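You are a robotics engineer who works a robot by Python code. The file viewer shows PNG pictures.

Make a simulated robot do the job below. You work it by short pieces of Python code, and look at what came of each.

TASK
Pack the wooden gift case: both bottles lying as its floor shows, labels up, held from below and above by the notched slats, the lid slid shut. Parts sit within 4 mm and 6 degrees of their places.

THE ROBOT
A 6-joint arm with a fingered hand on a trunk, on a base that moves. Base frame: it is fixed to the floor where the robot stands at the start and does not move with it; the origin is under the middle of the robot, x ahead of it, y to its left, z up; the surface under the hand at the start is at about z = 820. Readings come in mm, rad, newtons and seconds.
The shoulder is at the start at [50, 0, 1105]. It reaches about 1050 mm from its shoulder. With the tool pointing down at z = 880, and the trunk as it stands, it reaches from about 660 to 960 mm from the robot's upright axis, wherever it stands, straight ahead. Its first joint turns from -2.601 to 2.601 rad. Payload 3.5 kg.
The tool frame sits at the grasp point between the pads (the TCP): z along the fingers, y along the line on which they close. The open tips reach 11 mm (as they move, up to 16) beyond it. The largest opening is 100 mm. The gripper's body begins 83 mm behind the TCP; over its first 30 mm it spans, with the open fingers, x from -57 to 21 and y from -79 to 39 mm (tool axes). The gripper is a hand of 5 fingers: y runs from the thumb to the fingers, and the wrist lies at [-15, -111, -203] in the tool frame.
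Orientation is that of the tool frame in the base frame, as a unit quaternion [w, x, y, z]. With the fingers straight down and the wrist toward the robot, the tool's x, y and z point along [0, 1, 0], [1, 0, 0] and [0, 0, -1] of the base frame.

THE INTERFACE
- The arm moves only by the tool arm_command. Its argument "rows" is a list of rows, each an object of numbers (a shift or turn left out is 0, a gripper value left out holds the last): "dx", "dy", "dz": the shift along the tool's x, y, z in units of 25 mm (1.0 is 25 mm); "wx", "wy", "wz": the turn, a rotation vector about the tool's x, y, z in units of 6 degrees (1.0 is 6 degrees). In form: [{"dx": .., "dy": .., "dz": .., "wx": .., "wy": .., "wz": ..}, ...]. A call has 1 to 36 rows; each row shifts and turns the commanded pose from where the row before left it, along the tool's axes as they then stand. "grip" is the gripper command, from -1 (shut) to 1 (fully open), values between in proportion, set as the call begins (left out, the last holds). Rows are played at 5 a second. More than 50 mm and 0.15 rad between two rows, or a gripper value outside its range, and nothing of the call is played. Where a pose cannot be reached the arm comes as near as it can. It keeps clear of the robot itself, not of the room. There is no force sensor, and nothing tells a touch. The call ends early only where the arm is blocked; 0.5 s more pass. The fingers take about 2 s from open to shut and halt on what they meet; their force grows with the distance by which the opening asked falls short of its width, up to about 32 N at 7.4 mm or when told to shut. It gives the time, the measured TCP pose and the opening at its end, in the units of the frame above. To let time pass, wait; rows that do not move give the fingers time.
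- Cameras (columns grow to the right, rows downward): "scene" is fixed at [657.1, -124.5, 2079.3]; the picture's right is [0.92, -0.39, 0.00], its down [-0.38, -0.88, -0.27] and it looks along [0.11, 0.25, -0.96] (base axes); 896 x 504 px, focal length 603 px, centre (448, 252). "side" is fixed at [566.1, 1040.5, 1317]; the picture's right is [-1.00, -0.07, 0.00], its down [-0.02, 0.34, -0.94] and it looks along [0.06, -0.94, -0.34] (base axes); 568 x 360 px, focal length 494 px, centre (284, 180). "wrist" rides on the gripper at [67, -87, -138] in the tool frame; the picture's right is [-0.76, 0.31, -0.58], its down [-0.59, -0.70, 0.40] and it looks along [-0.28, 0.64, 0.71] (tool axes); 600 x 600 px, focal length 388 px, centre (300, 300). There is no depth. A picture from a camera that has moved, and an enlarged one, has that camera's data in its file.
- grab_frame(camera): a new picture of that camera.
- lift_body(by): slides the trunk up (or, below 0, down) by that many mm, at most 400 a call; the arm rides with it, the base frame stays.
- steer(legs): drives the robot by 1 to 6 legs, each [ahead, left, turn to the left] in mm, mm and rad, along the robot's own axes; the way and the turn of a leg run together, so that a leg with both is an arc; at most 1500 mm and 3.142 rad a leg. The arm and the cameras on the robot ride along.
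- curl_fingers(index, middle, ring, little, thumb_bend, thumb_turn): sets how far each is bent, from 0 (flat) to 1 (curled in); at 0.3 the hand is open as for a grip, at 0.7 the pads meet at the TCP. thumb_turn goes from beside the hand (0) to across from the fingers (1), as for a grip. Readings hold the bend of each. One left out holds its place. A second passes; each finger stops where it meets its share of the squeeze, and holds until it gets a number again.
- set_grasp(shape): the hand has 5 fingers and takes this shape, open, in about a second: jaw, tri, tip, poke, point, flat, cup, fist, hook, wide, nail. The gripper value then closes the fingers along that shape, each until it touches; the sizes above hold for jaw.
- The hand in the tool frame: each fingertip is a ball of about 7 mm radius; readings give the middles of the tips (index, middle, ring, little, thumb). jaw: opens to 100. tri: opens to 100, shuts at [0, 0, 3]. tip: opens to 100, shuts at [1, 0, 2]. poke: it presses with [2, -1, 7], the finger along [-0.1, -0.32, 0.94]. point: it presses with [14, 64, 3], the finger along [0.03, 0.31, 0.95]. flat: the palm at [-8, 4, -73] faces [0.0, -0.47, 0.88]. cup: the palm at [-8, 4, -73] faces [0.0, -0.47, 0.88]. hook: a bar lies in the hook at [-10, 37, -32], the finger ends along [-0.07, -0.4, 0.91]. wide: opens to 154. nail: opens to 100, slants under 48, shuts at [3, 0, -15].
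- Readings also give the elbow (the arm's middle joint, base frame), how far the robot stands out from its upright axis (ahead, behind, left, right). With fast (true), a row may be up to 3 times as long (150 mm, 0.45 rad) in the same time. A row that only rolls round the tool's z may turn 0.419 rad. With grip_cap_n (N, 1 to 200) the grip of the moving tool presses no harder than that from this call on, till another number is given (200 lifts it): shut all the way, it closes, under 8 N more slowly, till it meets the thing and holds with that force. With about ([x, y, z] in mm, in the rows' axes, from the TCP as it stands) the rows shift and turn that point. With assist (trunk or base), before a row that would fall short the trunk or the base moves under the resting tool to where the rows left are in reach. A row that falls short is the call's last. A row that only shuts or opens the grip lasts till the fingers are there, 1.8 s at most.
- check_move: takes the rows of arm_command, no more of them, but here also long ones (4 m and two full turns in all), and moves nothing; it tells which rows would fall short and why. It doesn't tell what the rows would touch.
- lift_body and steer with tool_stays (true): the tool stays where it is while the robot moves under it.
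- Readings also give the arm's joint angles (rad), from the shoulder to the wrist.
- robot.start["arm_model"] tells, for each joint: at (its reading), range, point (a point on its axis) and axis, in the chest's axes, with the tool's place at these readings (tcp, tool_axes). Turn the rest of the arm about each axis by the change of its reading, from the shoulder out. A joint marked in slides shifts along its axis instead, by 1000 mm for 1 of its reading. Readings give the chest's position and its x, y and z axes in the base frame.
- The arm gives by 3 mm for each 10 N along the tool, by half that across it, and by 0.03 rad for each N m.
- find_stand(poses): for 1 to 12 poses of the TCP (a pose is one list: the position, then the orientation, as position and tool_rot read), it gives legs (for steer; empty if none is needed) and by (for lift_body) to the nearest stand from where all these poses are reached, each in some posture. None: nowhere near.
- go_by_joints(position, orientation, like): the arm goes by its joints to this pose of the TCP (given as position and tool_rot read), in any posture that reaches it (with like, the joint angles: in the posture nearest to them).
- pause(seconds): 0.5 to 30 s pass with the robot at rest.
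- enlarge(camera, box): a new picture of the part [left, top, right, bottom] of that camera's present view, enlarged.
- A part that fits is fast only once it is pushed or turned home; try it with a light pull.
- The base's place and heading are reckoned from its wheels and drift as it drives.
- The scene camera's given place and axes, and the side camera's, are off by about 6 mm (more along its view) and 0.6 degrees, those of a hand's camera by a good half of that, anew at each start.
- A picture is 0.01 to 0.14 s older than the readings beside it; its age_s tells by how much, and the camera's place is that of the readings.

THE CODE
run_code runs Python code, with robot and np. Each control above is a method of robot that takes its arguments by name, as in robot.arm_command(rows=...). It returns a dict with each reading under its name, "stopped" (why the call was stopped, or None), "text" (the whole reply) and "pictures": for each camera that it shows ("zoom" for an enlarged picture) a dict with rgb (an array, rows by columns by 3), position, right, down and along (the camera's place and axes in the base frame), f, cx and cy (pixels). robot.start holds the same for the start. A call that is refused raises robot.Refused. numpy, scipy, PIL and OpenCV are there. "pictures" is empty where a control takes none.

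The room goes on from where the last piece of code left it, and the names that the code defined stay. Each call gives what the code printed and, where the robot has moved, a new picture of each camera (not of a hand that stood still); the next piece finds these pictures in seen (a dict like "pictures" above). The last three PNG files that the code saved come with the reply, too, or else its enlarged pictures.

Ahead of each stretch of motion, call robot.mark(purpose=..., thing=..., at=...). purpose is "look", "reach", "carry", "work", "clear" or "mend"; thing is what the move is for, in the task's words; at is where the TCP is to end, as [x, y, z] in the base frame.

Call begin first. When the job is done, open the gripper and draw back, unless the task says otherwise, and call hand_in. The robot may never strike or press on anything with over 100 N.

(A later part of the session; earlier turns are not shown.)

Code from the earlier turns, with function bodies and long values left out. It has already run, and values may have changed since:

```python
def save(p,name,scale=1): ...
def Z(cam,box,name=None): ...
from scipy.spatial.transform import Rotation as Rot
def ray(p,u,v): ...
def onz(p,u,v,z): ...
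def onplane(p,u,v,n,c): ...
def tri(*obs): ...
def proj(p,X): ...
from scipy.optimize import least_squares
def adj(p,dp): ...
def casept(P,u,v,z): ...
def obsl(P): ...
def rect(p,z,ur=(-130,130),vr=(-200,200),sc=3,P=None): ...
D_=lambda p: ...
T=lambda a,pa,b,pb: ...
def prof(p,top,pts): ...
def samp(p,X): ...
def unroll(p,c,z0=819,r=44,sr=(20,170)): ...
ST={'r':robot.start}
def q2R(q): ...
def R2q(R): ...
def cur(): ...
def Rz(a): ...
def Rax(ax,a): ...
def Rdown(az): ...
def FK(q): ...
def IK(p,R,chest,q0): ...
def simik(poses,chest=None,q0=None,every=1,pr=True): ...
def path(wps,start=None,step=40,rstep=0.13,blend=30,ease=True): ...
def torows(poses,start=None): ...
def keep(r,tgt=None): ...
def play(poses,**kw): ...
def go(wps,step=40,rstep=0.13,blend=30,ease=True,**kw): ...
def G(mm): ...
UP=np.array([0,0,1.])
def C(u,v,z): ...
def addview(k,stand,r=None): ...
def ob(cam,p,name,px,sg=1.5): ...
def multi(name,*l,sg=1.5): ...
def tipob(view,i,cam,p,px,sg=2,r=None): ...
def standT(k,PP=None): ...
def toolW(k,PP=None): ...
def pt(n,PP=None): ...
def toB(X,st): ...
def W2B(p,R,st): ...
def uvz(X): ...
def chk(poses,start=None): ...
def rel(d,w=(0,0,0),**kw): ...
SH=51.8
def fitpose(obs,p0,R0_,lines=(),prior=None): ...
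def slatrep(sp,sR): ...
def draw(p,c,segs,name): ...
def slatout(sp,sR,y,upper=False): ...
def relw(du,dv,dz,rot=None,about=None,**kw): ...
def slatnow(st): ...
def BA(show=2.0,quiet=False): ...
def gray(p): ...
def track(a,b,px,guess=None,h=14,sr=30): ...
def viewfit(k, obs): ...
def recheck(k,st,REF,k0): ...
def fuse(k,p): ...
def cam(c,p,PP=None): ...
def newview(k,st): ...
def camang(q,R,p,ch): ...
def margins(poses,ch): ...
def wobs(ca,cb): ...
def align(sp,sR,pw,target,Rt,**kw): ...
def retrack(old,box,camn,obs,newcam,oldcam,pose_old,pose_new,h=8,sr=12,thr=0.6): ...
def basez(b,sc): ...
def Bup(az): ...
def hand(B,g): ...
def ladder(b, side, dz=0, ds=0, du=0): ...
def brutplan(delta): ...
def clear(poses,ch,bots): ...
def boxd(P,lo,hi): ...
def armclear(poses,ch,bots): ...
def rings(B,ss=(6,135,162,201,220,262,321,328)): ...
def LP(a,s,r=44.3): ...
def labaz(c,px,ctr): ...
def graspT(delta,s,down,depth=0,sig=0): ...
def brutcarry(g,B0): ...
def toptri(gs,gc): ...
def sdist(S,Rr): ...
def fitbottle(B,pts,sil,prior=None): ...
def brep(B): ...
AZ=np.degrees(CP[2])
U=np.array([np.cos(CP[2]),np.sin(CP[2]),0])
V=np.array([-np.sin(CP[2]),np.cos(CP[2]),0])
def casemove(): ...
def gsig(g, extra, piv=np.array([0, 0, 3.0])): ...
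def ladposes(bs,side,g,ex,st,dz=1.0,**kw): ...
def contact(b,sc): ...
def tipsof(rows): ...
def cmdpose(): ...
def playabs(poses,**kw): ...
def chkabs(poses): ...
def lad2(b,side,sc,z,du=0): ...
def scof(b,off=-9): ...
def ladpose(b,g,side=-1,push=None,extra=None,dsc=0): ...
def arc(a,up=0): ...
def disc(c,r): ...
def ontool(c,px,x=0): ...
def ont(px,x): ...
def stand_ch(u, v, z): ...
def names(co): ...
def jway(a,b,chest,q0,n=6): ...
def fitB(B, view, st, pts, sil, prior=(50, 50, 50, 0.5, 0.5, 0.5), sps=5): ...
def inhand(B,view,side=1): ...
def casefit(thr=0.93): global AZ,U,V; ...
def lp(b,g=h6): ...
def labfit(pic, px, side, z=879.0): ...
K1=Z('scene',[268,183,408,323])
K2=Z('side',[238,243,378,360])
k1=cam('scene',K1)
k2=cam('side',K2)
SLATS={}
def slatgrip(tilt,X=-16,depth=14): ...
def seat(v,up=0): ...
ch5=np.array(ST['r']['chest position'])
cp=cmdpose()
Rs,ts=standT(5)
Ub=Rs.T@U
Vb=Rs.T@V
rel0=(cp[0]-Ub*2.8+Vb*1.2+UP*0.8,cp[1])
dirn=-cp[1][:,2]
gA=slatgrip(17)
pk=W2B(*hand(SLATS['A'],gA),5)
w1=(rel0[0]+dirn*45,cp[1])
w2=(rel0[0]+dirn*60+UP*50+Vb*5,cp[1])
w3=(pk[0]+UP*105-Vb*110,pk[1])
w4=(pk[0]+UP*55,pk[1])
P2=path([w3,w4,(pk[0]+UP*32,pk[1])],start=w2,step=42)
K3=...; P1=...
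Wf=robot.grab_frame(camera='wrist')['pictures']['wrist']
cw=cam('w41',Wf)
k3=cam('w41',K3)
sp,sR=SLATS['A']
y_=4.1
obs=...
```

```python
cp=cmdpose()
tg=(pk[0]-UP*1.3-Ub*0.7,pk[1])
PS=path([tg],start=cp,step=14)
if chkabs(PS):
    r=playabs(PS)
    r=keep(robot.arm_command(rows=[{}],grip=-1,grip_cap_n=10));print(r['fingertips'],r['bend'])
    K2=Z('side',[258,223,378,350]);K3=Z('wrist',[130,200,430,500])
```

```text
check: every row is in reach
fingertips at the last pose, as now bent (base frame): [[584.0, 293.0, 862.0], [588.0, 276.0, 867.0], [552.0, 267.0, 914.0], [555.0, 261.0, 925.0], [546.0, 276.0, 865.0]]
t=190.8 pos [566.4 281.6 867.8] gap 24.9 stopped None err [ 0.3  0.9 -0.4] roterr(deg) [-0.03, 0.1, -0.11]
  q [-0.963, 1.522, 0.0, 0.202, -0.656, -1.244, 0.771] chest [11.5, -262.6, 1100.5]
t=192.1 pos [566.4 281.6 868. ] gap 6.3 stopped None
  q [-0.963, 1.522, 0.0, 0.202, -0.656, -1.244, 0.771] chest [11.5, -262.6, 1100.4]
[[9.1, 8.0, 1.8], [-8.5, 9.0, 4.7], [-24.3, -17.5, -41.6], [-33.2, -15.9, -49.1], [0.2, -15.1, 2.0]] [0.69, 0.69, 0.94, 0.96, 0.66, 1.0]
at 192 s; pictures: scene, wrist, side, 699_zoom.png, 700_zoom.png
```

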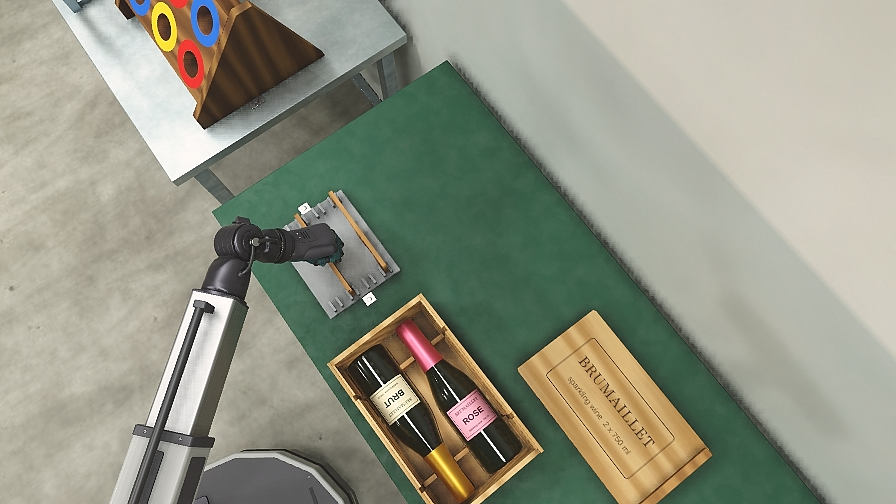

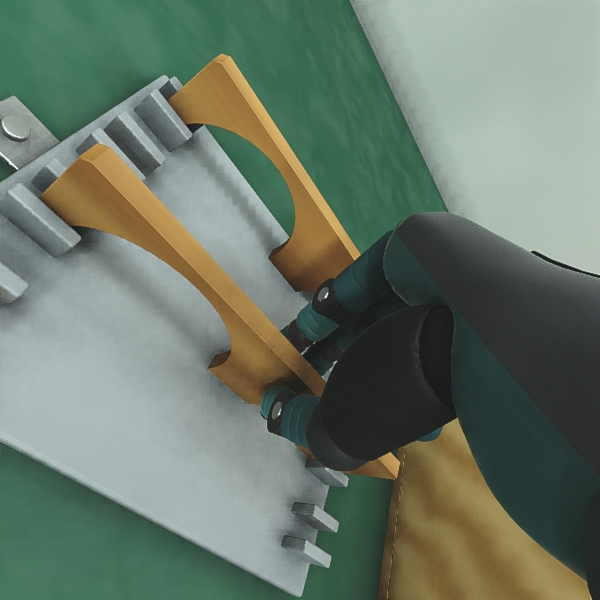

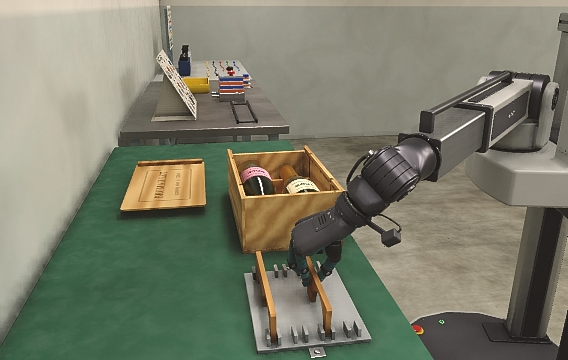

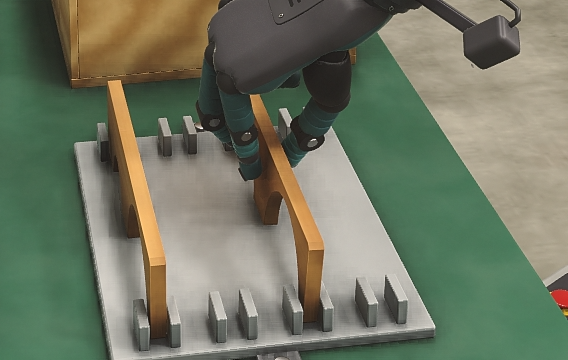

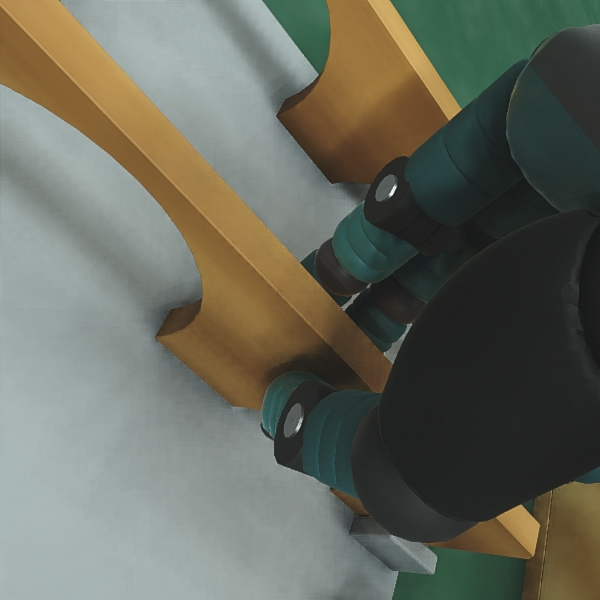

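```python
cp=cmdpose();robot.mark(purpose='carry',thing='upper slat',at=[float(x) for x in hand(seat(100),gA)[0]])
PS=[(cp[0]+UP*h+cp[1][:,1]*min(1,h/6)*1.5,cp[1]) for h in (2,6,10,12)]
r=playabs(PS);print(r['fingertips'],r['bend'])
newview('w42',5)
K2=Z('side',[258,223,378,350]);K3=Z('wrist',[30,100,430,500])
```

```text
t=193.4 pos [568.5 279.8 879.5] gap 4.8 stopped None err [ 0.7 -1.8 -0.3] roterr(deg) [-0.03, 0.09, -0.11]
  q [-0.962, 1.539, 0.0, 0.204, -0.651, -1.257, 0.761] chest [11.5, -262.6, 1100.5]
[[8.0, 6.7, 1.7], [-8.9, 7.7, 3.7], [-23.0, -20.2, -51.8], [-31.8, -17.8, -61.4], [0.2, -11.4, 2.5]] [0.7, 0.7, 1.0, 1.0, 0.67, 1.0]
at 193 s; pictures: scene, wrist, side, 710_zoom.png, 711_zoom.png
```

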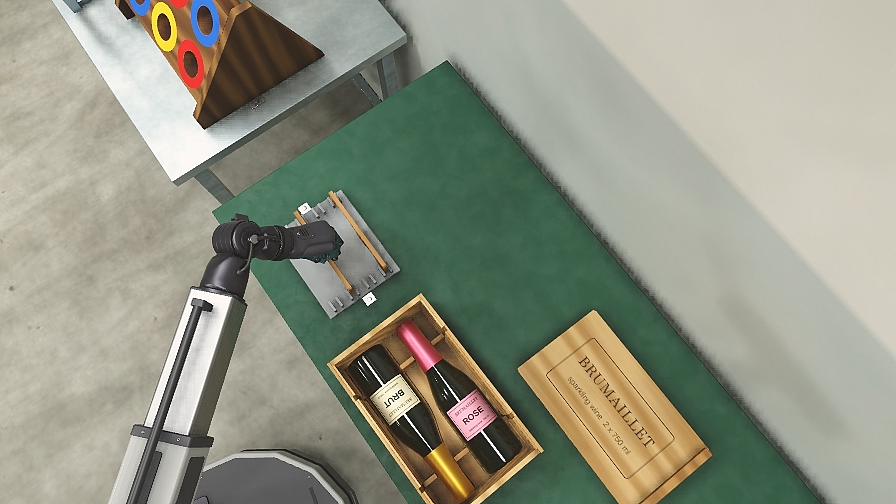

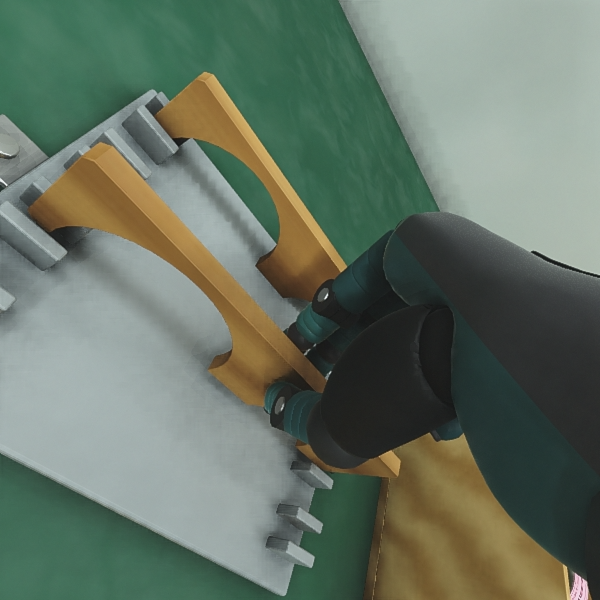

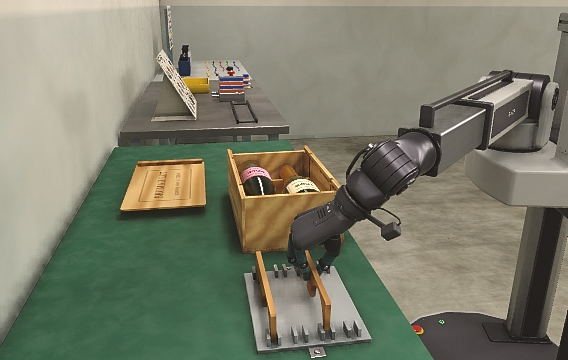

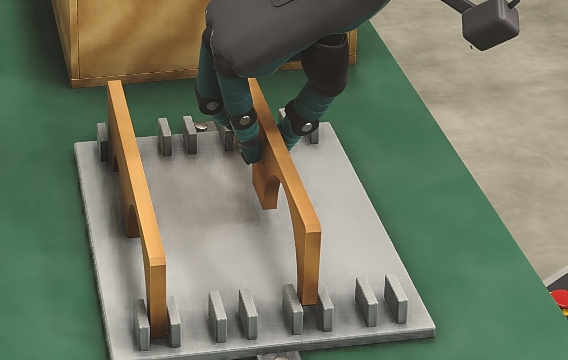

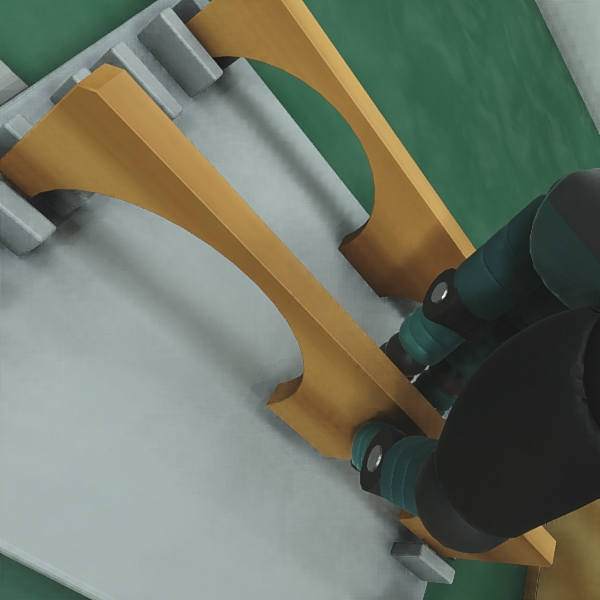

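```python
k3=cam('w42',K3);k2=cam('side',K2);pw,Rw=toolW('w42')
WOBS=[((96,93),(100.3,4.1,SH)),((126,69),(100.3,-4.1,SH)),((79,87),(103.3,4.1,SH-3)),((108,64),(103.3,-4.1,SH-3)),((267,405),(4.75,4.1,0)),((277,385),(4.75,-4.1,0)),((400,518),(-71.75,4.1,0)),((552,566),(-100.3,4.1,SH)),((555,542),(-100.3,-4.1,SH))]
obs=[(k3,np.array(p,float),X) for p,X in WOBS]+[(k2,np.array([305,233.]),(103.3,-4.1,SH-3)),(k2,np.array([321,232.]),(103.3,4.1,SH-3)),(k2,np.array([303,305.]),(100.3,-4.1,0)),(k2,np.array([317,304.]),(100.3,4.1,0))]
S1=fitpose(obs,sp+UP*11,sR)
def slatin(S_,view):
    pw,Rw=toolW(view);g=(S_[1].T@(pw-S_[0]),S_[1].T@Rw);print('tcp in slat',g[0],'lean(deg about length) %.1f pitch %.1f'%(np.degrees(np.arcsin(S_[1][2,1])),np.degrees(np.arcsin(S_[1][2,0]))));return g
gA1=slatin(S1,'w42');print(np.round(gA1[1],3).tolist())
cp=cmdpose()
hov=W2B(*hand(seat(100,80),gA1),5)
wps=[(cp[0]+UP*30,cp[1]),(cp[0]+UP*135-Vb*25,Rz(8)@cp[1]),(hov[0]+UP*18+Vb*30,Rz(-10)@hov[1]),hov]
PS=path(wps,start=cp,step=32,rstep=0.12)
print(len(PS),margins(PS,ch5)[:,2].round(0))
# lowest point of the slat and distance to the case on the way
for p,R in PS[::2]:
    Sx=(p-R@gA1[1].T@gA1[0],R@gA1[1].T);E=np.array([uvz(Rs@(Sx[0]+Sx[1]@[x,0,0])+ts) for x in(-103,103)]);print(E.round(0).tolist())
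print(chkabs(PS))
```

```text
res [ 2.2 -1.4 -1.4  2.7 -0.3 -2.1 -2.2  1.3 -0.9  0.   0.5 -0.2 -1.8  1.9  0.3 -1.8  0.9  0.   1.  -1.5 -0.1 -1.6 -2.7 -0.5 -2.1 -0.7]
sd mm [0.28, 0.16, 0.24] deg [0.19, 0.38, 0.13]
tcp in slat [-12.5  -1.7  39.5] lean(deg about length) -1.0 pitch -0.2
[[0.958, -0.006, -0.288], [0.0, -1.0, 0.02], [-0.288, -0.019, -0.957]]
18 [123. 120. 117. 113. 109. 105. 100.  95.  89.  83.  77.  70.  64.  59.  54.  50.  48.  47.]
[[7.0, 285.0, 857.0], [12.0, 491.0, 856.0]]
[[12.0, 274.0, 919.0], [4.0, 480.0, 918.0]]
[[22.0, 256.0, 971.0], [-8.0, 459.0, 970.0]]
[[42.0, 222.0, 976.0], [-33.0, 414.0, 975.0]]
[[62.0, 191.0, 976.0], [-56.0, 360.0, 975.0]]
[[79.0, 164.0, 977.0], [-76.0, 300.0, 976.0]]
[[91.0, 141.0, 977.0], [-91.0, 236.0, 976.0]]
[[100.0, 120.0, 977.0], [-100.0, 170.0, 976.0]]
[[103.0, 103.0, 963.0], [-103.0, 112.0, 963.0]]
check: every row is in reach
fingertips at the last pose, as now bent (base frame): [[631.0, 21.0, 995.0], [647.0, 26.0, 997.0], [651.0, 0.0, 1056.0], [657.0, 4.0, 1067.0], [644.0, 5.0, 996.0]]
True
at 193 s; pictures: scene, wrist, side
```

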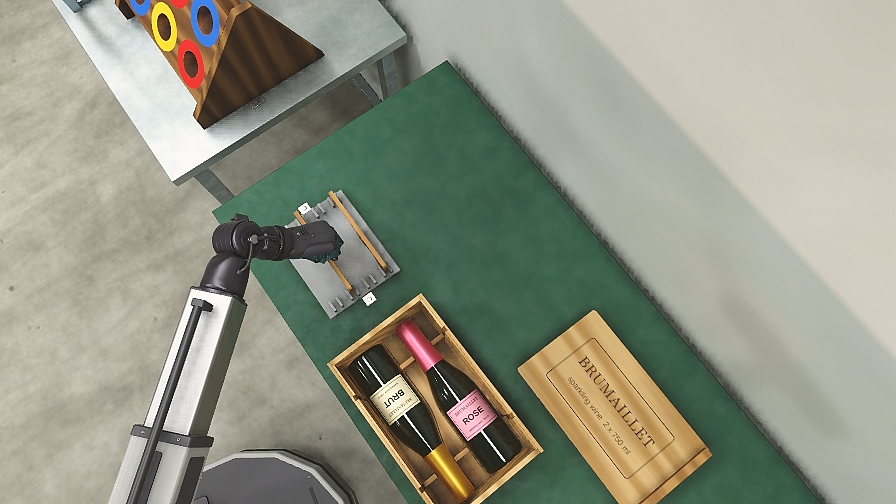

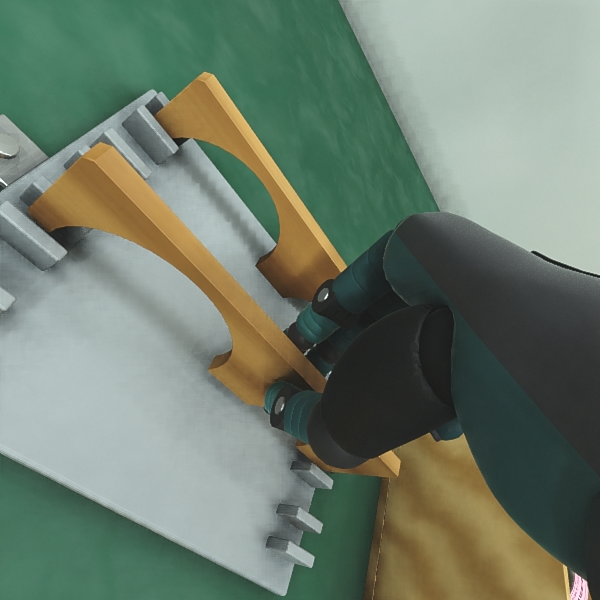

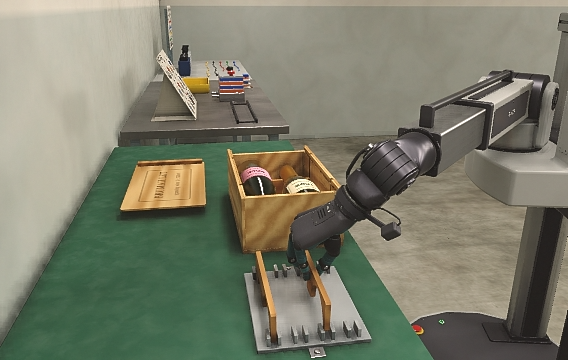

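```python
r=playabs(PS);print(r['fingertips'])
newview('w43',5)
K1=Z('scene',[335,300,465,400]);K2=Z('side',[220,125,360,215]);K3=Z('wrist',[0,70,450,520])
```

```text
t=197.5 pos [ 639.5   16.5 1000.5] gap 4.7 stopped None err [-0.3  0.   1.9] roterr(deg) [-0.17, -0.04, -0.27]
  q [-0.281, 1.74, 0.0, 0.113, 0.618, -1.452, -1.616] chest [11.9, -263.5, 1100.5]
[[8.0, 6.7, 1.7], [-8.9, 7.7, 3.7], [-23.4, -19.5, -55.2], [-32.5, -17.1, -63.3], [0.2, -11.4, 2.5]]
at 198 s; pictures: scene, wrist, side, 726_zoom.png, 727_zoom.png, 728_zoom.png
```

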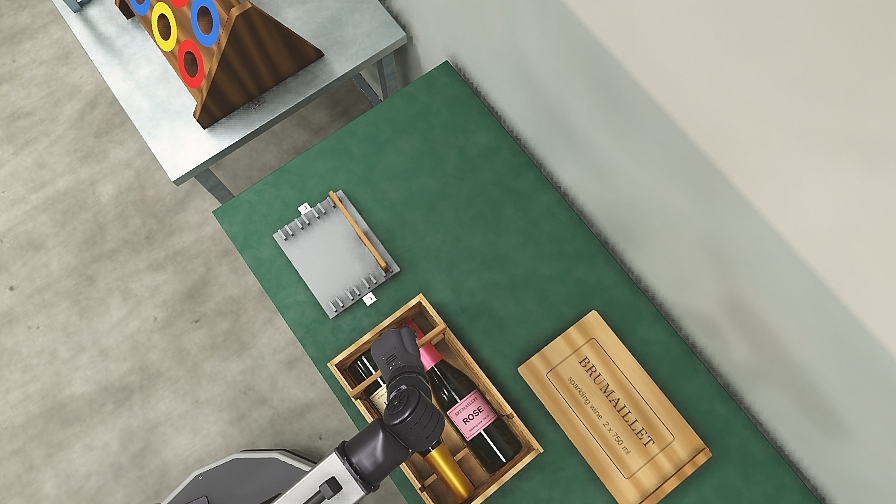

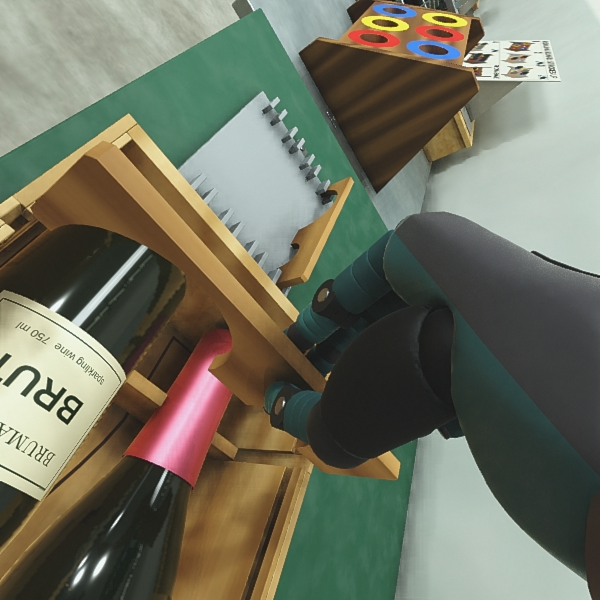

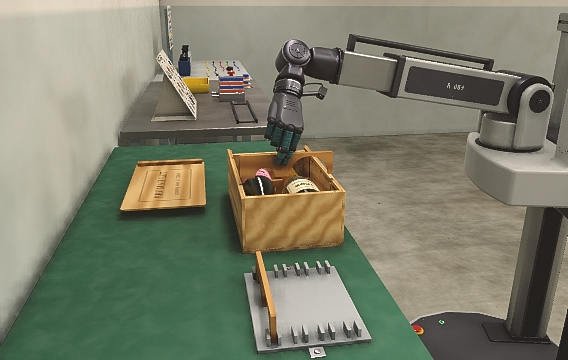

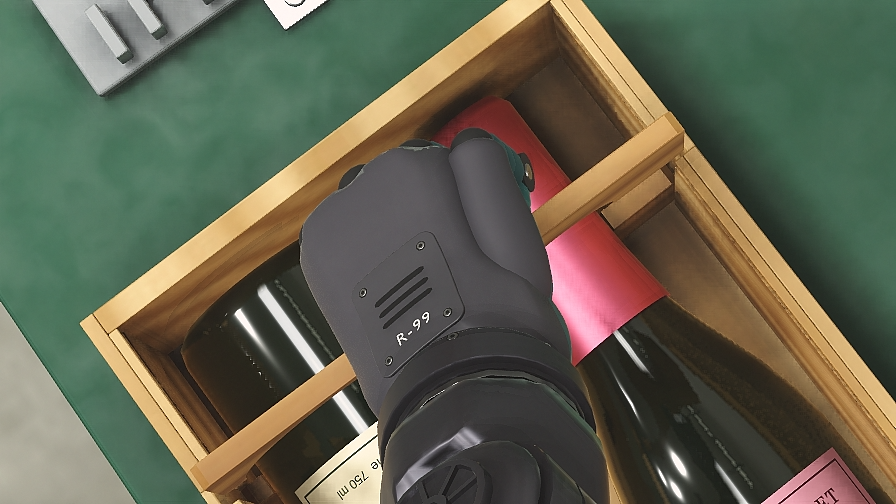

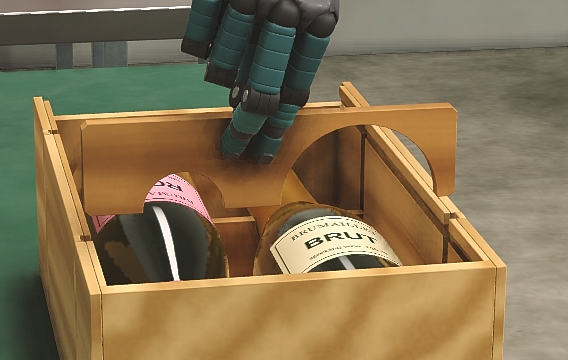

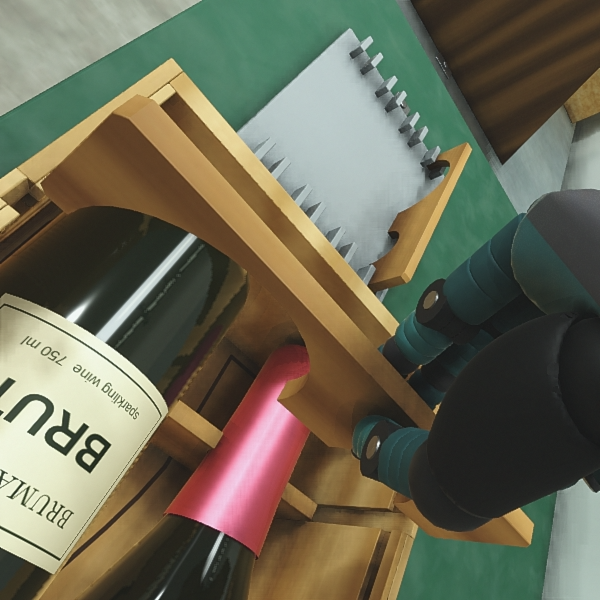

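```python
pw,Rw=toolW('w43');S2=(pw-Rw@gA1[1].T@gA1[0],Rw@gA1[1].T);slatrep(*S2)
def grooves(v):
    return [np.array([C(s*a,v+b,946.9) for a,b in [(99.5,-25),(99.5,-5.2),(109.65,-5.2),(109.65,5.2),(99.5,5.2),(99.5,25)]]) for s in(-1,1)]+[np.array([C(s*104.2,v+b,946.9) for b in(-20,20)]) for s in(-1,1)]
E1=Z('scene',[345,378,381,408]);E2=Z('scene',[426,312,462,342]);E3=Z('side',[308,143,348,193]);E4=Z('side',[222,148,262,198])
def both(S_): return [slatout(*S_,y,True) for y in(-4.1,4.1)]
draw(E1,cam('scene',E1),both(S2)+grooves(100),'a.png');draw(E2,cam('scene',E2),both(S2)+grooves(100),'b.png');draw(K2,cam('side',K2),both(S2)+grooves(100),'c.png')
```

```text
end -103.3 bottom uvz [102.72, 98.35, 960.71] top [102.75, 98.6, 1012.51]
 end 103.3 bottom uvz [-103.88, 99.38, 960.83] top [-103.85, 99.63, 1012.63]
at 198 s; pictures: a.png, b.png, c.png
```

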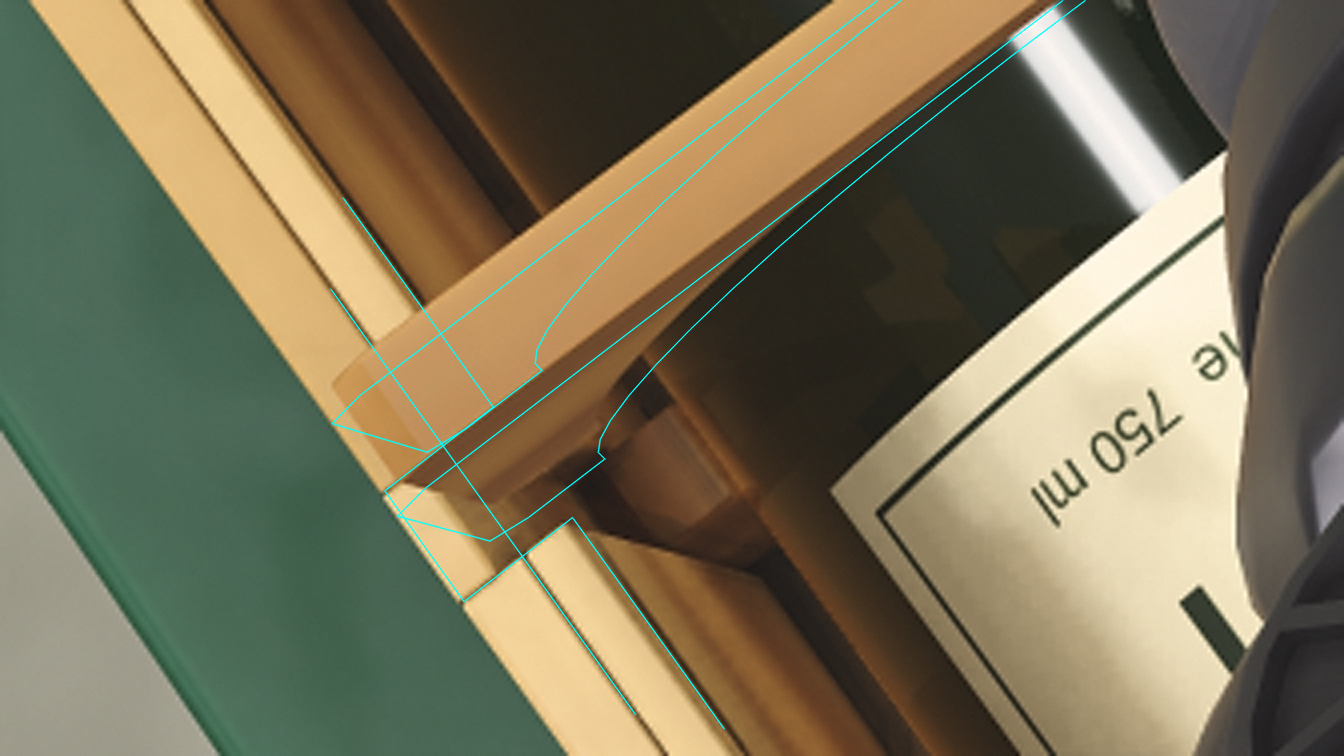

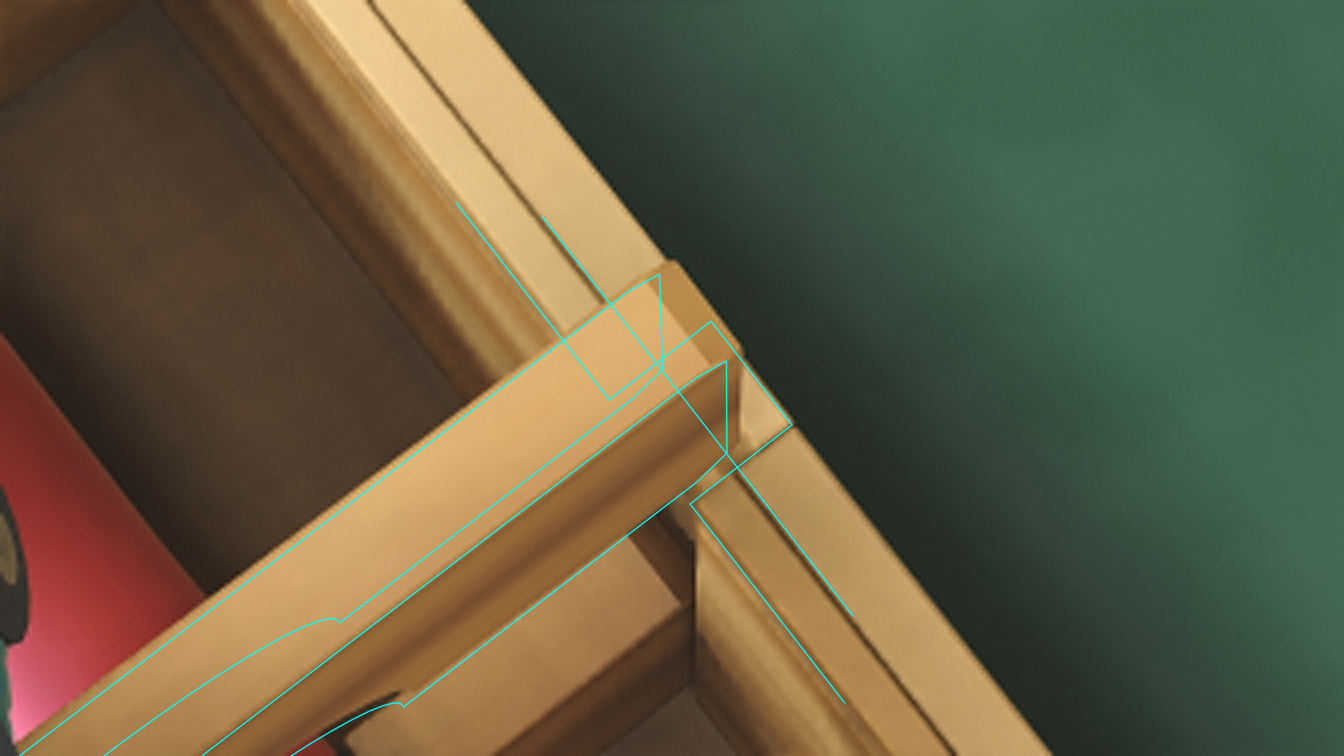

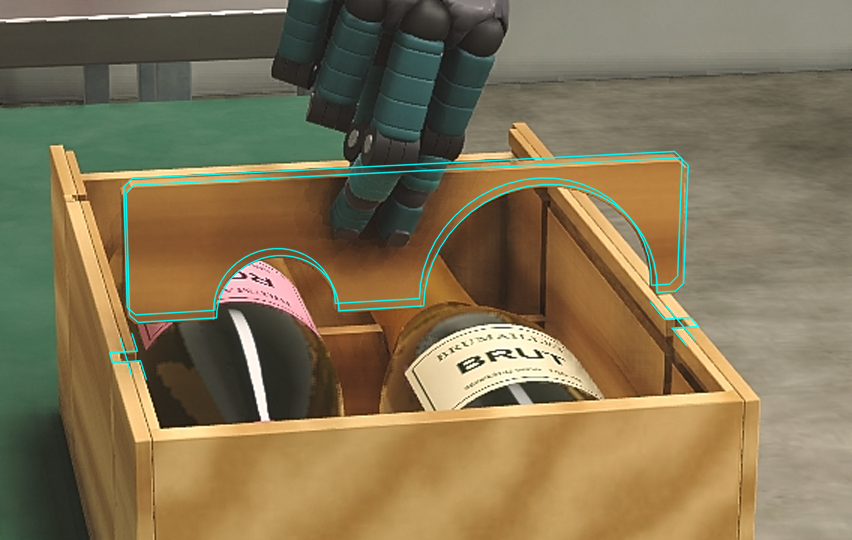

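```python
e1=cam('scene',E1);e2=cam('scene',E2);k2=cam('side',K2)
A_=lambda c,p,X:(c,np.array(p,float),X)
def fitw(obs,S_):
    def f(x):
        R=Rot.from_rotvec(x[3:]).as_matrix()@S_[1];r=[]
        for c,px,X in obs:
            W=S_[0]+x[:3]+R@np.array(X,float);r+=list((proj(c,W)-px)*np.linalg.norm(W-c['position'])/c['f'])
        return np.r_[r,x/np.array([10,10,10,.05,.05,.05])]
    s=least_squares(f,np.zeros(6),x_scale=[1,1,1,.01,.01,.01],loss='soft_l1',f_scale=.5);print('res mm',s.fun[:-6])
    return S_[0]+s.x[:3],Rot.from_rotvec(s.x[3:]).as_matrix()@S_[1]
obs=[A_(e1,(221,257),(103.3,-4.1,48.8)),A_(e1,(265,320),(103.3,4.1,48.8)),A_(e1,(241,234),(100.3,-4.1,SH)),A_(e1,(285,299),(100.3,4.1,SH)),A_(e1,(327,335),(103.3,4.1,3)),
A_(e2,(450,174),(-103.3,-4.1,48.8)),A_(e2,(495,233),(-103.3,4.1,48.8)),A_(e2,(429,187),(-100.3,-4.1,SH)),A_(e2,(473,245),(-100.3,4.1,SH)),A_(e2,(492,295),(-103.3,4.1,3)),
A_(k2,(457,110),(103.3,-4.1,48.8)),A_(k2,(454,190),(103.3,-4.1,3)),A_(k2,(81,130),(-103.3,-4.1,48.8)),A_(k2,(85,209),(-103.3,-4.1,3)),A_(k2,(281,205),(4.75,-4.1,0)),A_(k2,(224,208),(-26.75,-4.1,0))]
S3=fitw(obs,S2);slatrep(*S3)
for c,ps in((e1,[(256,329),(309,401),(381,345),(349,371)]),(e2,[(528,283),(464,336),(492,314)])): print([uvz(onz(c,*p,946.9)).tolist() for p in ps])
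```

```text
res mm [ 0.  -0.  -0.1 -0.1 -0.1  0.5 -0.2  0.2 -0.3  0.1  0.1  0.  -0.  -0.   0.  -0.1  0.  -0.1  0.1 -0.1  0.1  0.4  0.2 -0.2  0.1 -0.2 -0.7  0.9 -0.3
 -0.2 -0.1 -0.1]
 end -103.3 bottom uvz [104.1, 98.51, 960.46] top [104.29, 98.61, 1012.26]
 end 103.3 bottom uvz [-102.48, 101.69, 961.23] top [-102.28, 101.79, 1013.03]
[[-109.85918194332545, 105.10727372220728, 946.9000000000001], [-109.71746583411976, 94.86367911816758, 946.9000000000001], [-99.60475726193273, 94.88166090164613, 946.9000000000001], [-104.17497025274798, 94.77311675995765, 946.9000000000001]]
[[109.62766223460302, 94.849184585395, 946.9000000000001], [99.81579906284298, 94.53201314087462, 946.9000000000001], [104.0186893584756, 94.55976735394184, 946.9000000000001]]
at 198 s; pictures: none, as the robot has not moved
```

```python
def corr(S_,view,tgt,st):
    # commanded pose that takes the held part from S_ to tgt
    pw,Rw=toolW(view);Q=tgt[1]@S_[1].T;pn=tgt[0]+Q@(pw-S_[0]);Rs,ts=standT(st);cp=cmdpose()
    return cp[0]+Rs.T@(pn-pw),Rs.T@Q@Rs@cp[1]
t0=seat(100,81.5);t0=(t0[0]-V*0.1,t0[1])
c0=corr(S3,'w43',t0,5);cp=cmdpose()
PS=[((cp[0]+c0[0])/2-UP*2,Rot.from_matrix([cp[1],c0[1]]).mean().as_matrix())]+[(c0[0]-UP*h,c0[1]) for h in (5,8,11,14,17,21,24)]
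if chkabs(PS):
    r=playabs(PS);print(r['fingertips'])
    newview('w44',5)
    E1=Z('scene',[345,378,381,408]);E2=Z('scene',[426,312,462,342]);K2=Z('side',[220,125,360,215])
```

```text
check: every row is in reach
fingertips at the last pose, as now bent (base frame): [[630.0, 21.0, 970.0], [646.0, 26.0, 973.0], [649.0, 0.0, 1034.0], [655.0, 4.0, 1044.0], [643.0, 5.0, 972.0]]
t=199.5 pos [639.   16.4 974.5] gap 4.7 stopped None err [0.2 0.6 0.1] roterr(deg) [0.1, -0.18, -0.38]
  q [-0.279, 1.698, 0.0, 0.11, 0.63, -1.421, -1.658] chest [12.0, -263.5, 1100.5]
[[8.0, 6.7, 1.7], [-8.9, 7.7, 3.7], [-23.4, -19.5, -55.2], [-32.5, -17.1, -63.3], [0.2, -11.4, 2.5]]
at 200 s; pictures: scene, wrist, side, 749_zoom.png, 750_zoom.png, 751_zoom.png
```

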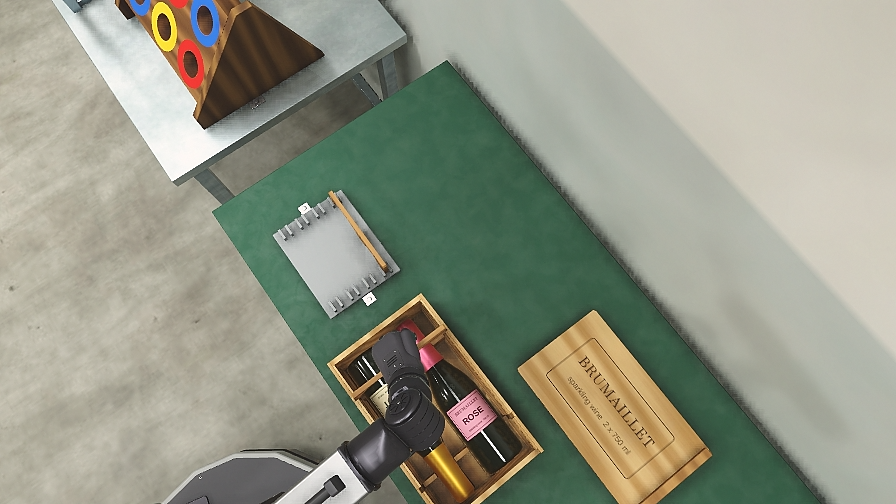

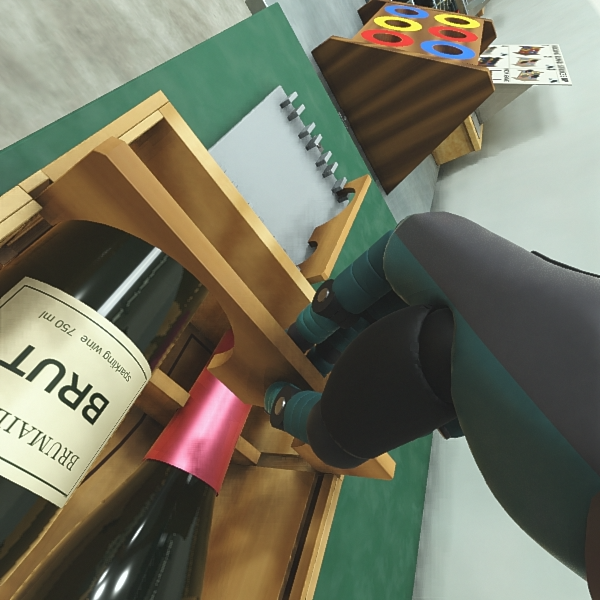

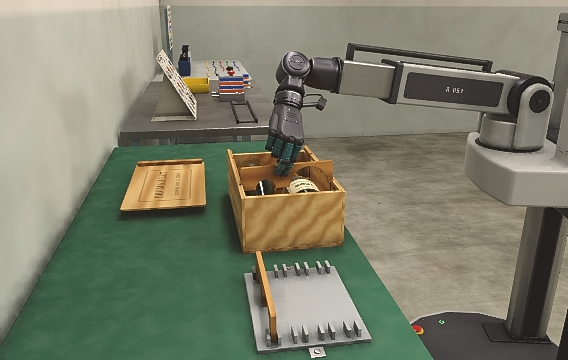

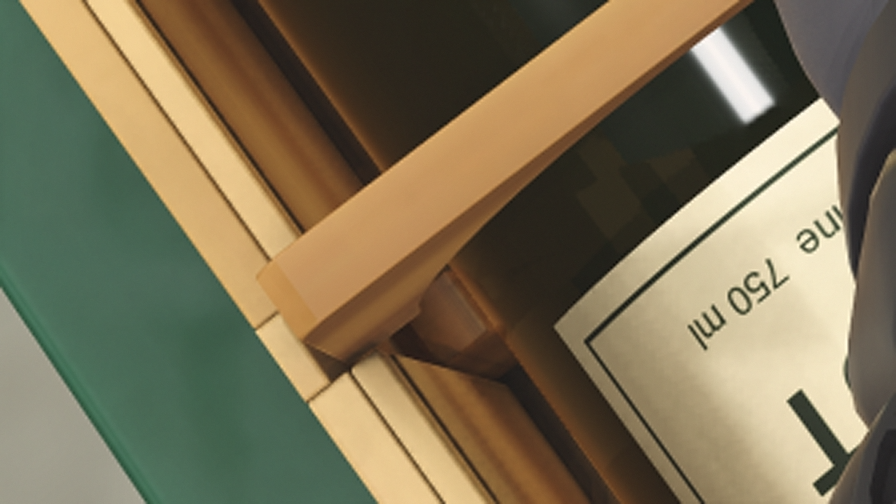

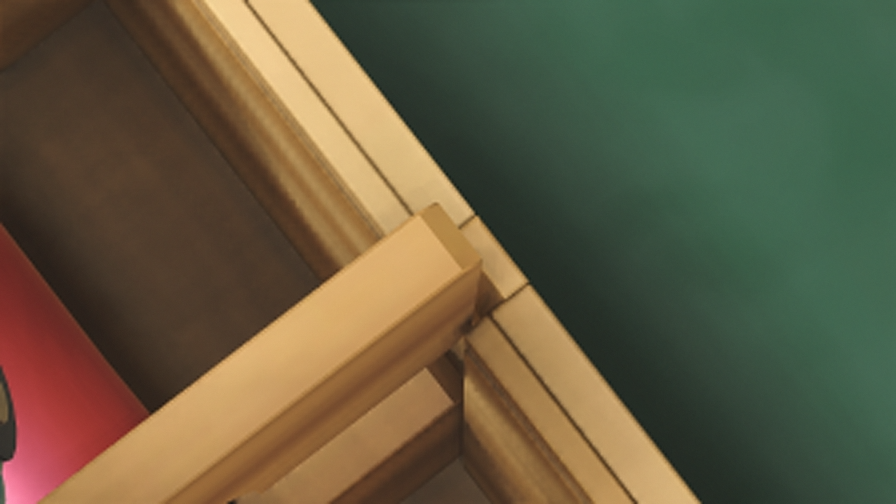

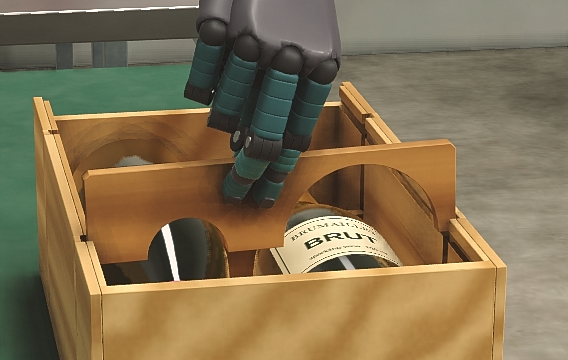

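```python
obs=[A_(e1,(255,278),(103.3,-4.1,48.8)),A_(e1,(303,342),(103.3,4.1,48.8)),A_(e1,(272,257),(100.3,-4.1,SH)),A_(e1,(319,320),(100.3,4.1,SH)),
A_(e2,(436,202),(-103.3,-4.1,48.8)),A_(e2,(483,261),(-103.3,4.1,48.8)),A_(e2,(419,213),(-100.3,-4.1,SH)),A_(e2,(463,270),(-100.3,4.1,SH)),
A_(k2,(456,147),(103.3,-4.1,48.8)),A_(k2,(84,180),(-103.3,-4.1,48.8)),A_(k2,(283,247),(4.75,-4.1,0)),A_(k2,(226,251),(-26.75,-4.1,0))]
S4=fitw(obs,seat(100,57));slatrep(*S4);slatin(S4,'w44');slatin(S3,'w43')
draw(K2,k2,both(S4)+grooves(100),'c.png')
```

```text
res mm [ 0.2  0.  -0.4 -0.4  0.4  0.3 -0.  -0.   0.3  0.1 -0.1 -0.3 -0.1  0.1 -0.1  0.  -0.2  0.3 -0.2 -0.1  0.1 -0.5  0.7  0.2]
 end -103.3 bottom uvz [102.34, 100.19, 932.94] top [104.0, 100.41, 984.72]
 end 103.3 bottom uvz [-104.16, 100.12, 939.57] top [-102.49, 100.34, 991.34]
tcp in slat [-11.3  -0.8  37.8] lean(deg about length) 0.2 pitch 1.8
tcp in slat [-11.   -0.7  39.5] lean(deg about length) 0.1 pitch 0.2
at 200 s; pictures: c.png
```

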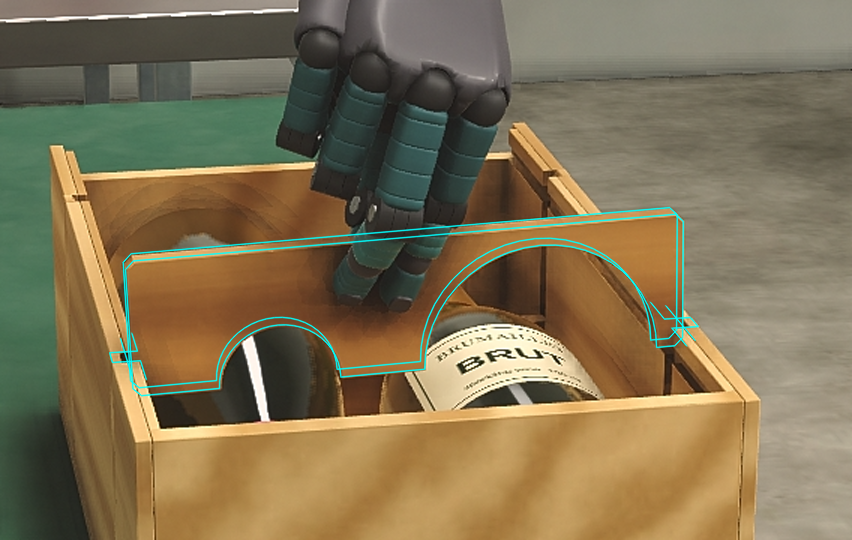

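```python
c0=corr(S4,'w44',seat(100,57),5);cp=cmdpose()
print(c0[0]-cp[0])
PS=[((cp[0]+c0[0])/2-UP*0.5,Rot.from_matrix([cp[1],c0[1]]).mean().as_matrix())]+[(c0[0]-UP*h,c0[1]) for h in (2,4.5,7.5,12,18,25,30,32)]
if chkabs(PS):
    r=playabs(PS);print(r['fingertips'])
    newview('w45',5)
    E1=Z('scene',[345,378,381,408]);E2=Z('scene',[426,312,462,342]);K2=Z('side',[220,125,360,215])
```

```text
[-0.2 -0.4  0.2]
check: every row is in reach
fingertips at the last pose, as now bent (base frame): [[630.0, 21.0, 938.0], [646.0, 25.0, 942.0], [647.0, -1.0, 1002.0], [652.0, 3.0, 1013.0], [642.0, 5.0, 940.0]]
t=201.6 pos [637.9  15.4 946.5] gap 4.6 stopped None err [-0.6 -0.3  4.2] roterr(deg) [-0.14, 0.09, 0.17]
  q [-0.276, 1.648, 0.0, 0.101, 0.644, -1.367, -1.712] chest [11.9, -263.7, 1099.6]
[[8.0, 6.7, 1.7], [-8.9, 7.5, 2.4], [-23.4, -19.5, -55.2], [-32.5, -17.1, -63.3], [-1.7, -12.7, 3.1]]
at 202 s; pictures: scene, wrist, side, 768_zoom.png, 769_zoom.png, 770_zoom.png
```

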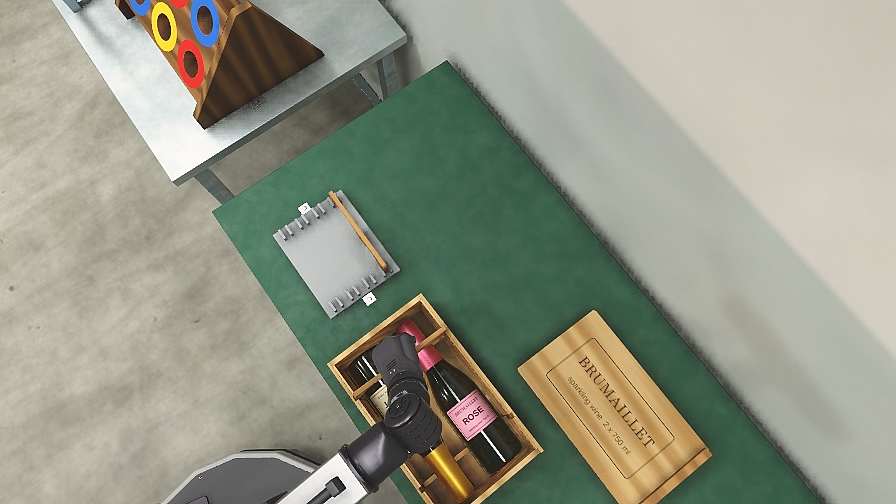

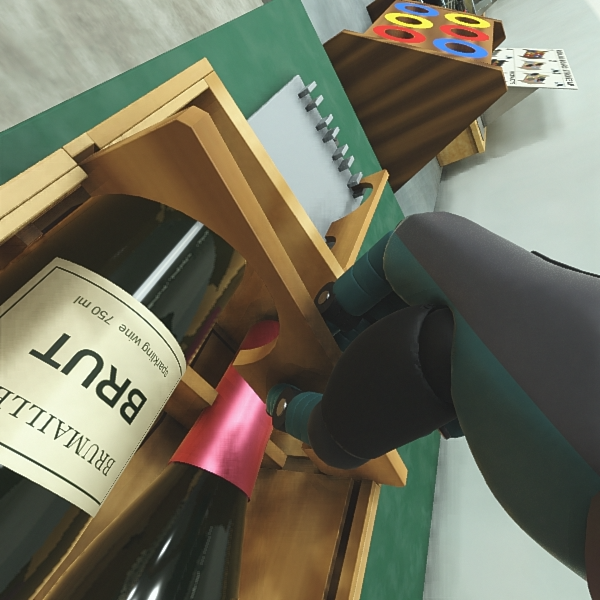

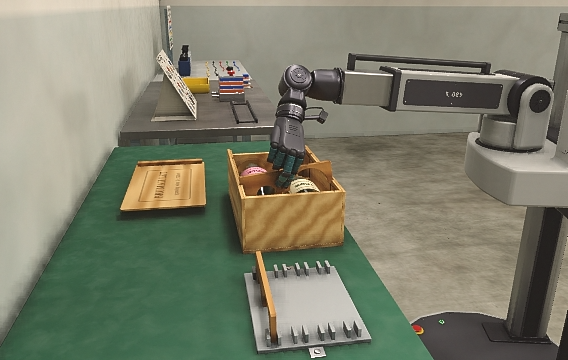

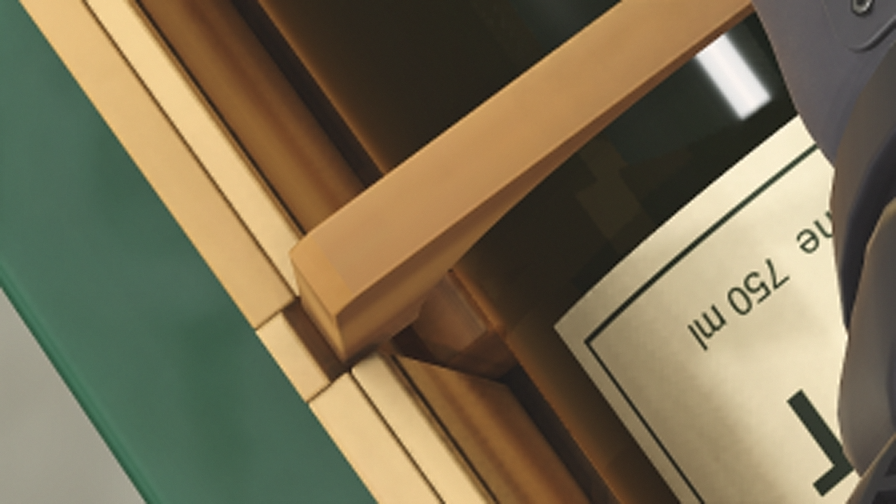

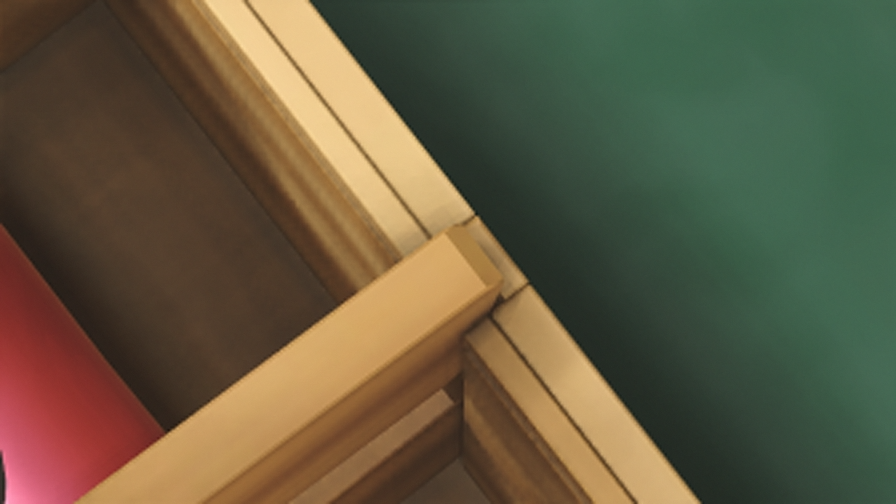

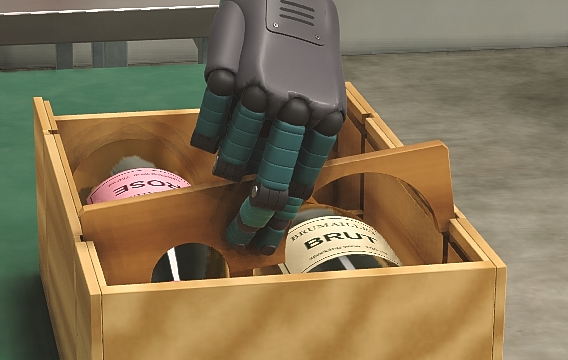

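```python
K3=Z('wrist',[30,110,150,230]);E3=Z('side',[316,166,346,196]);E4=Z('wrist',[270,400,420,550])
```

```text
at 202 s; pictures: 772_zoom.png, 773_zoom.png, 774_zoom.png
```

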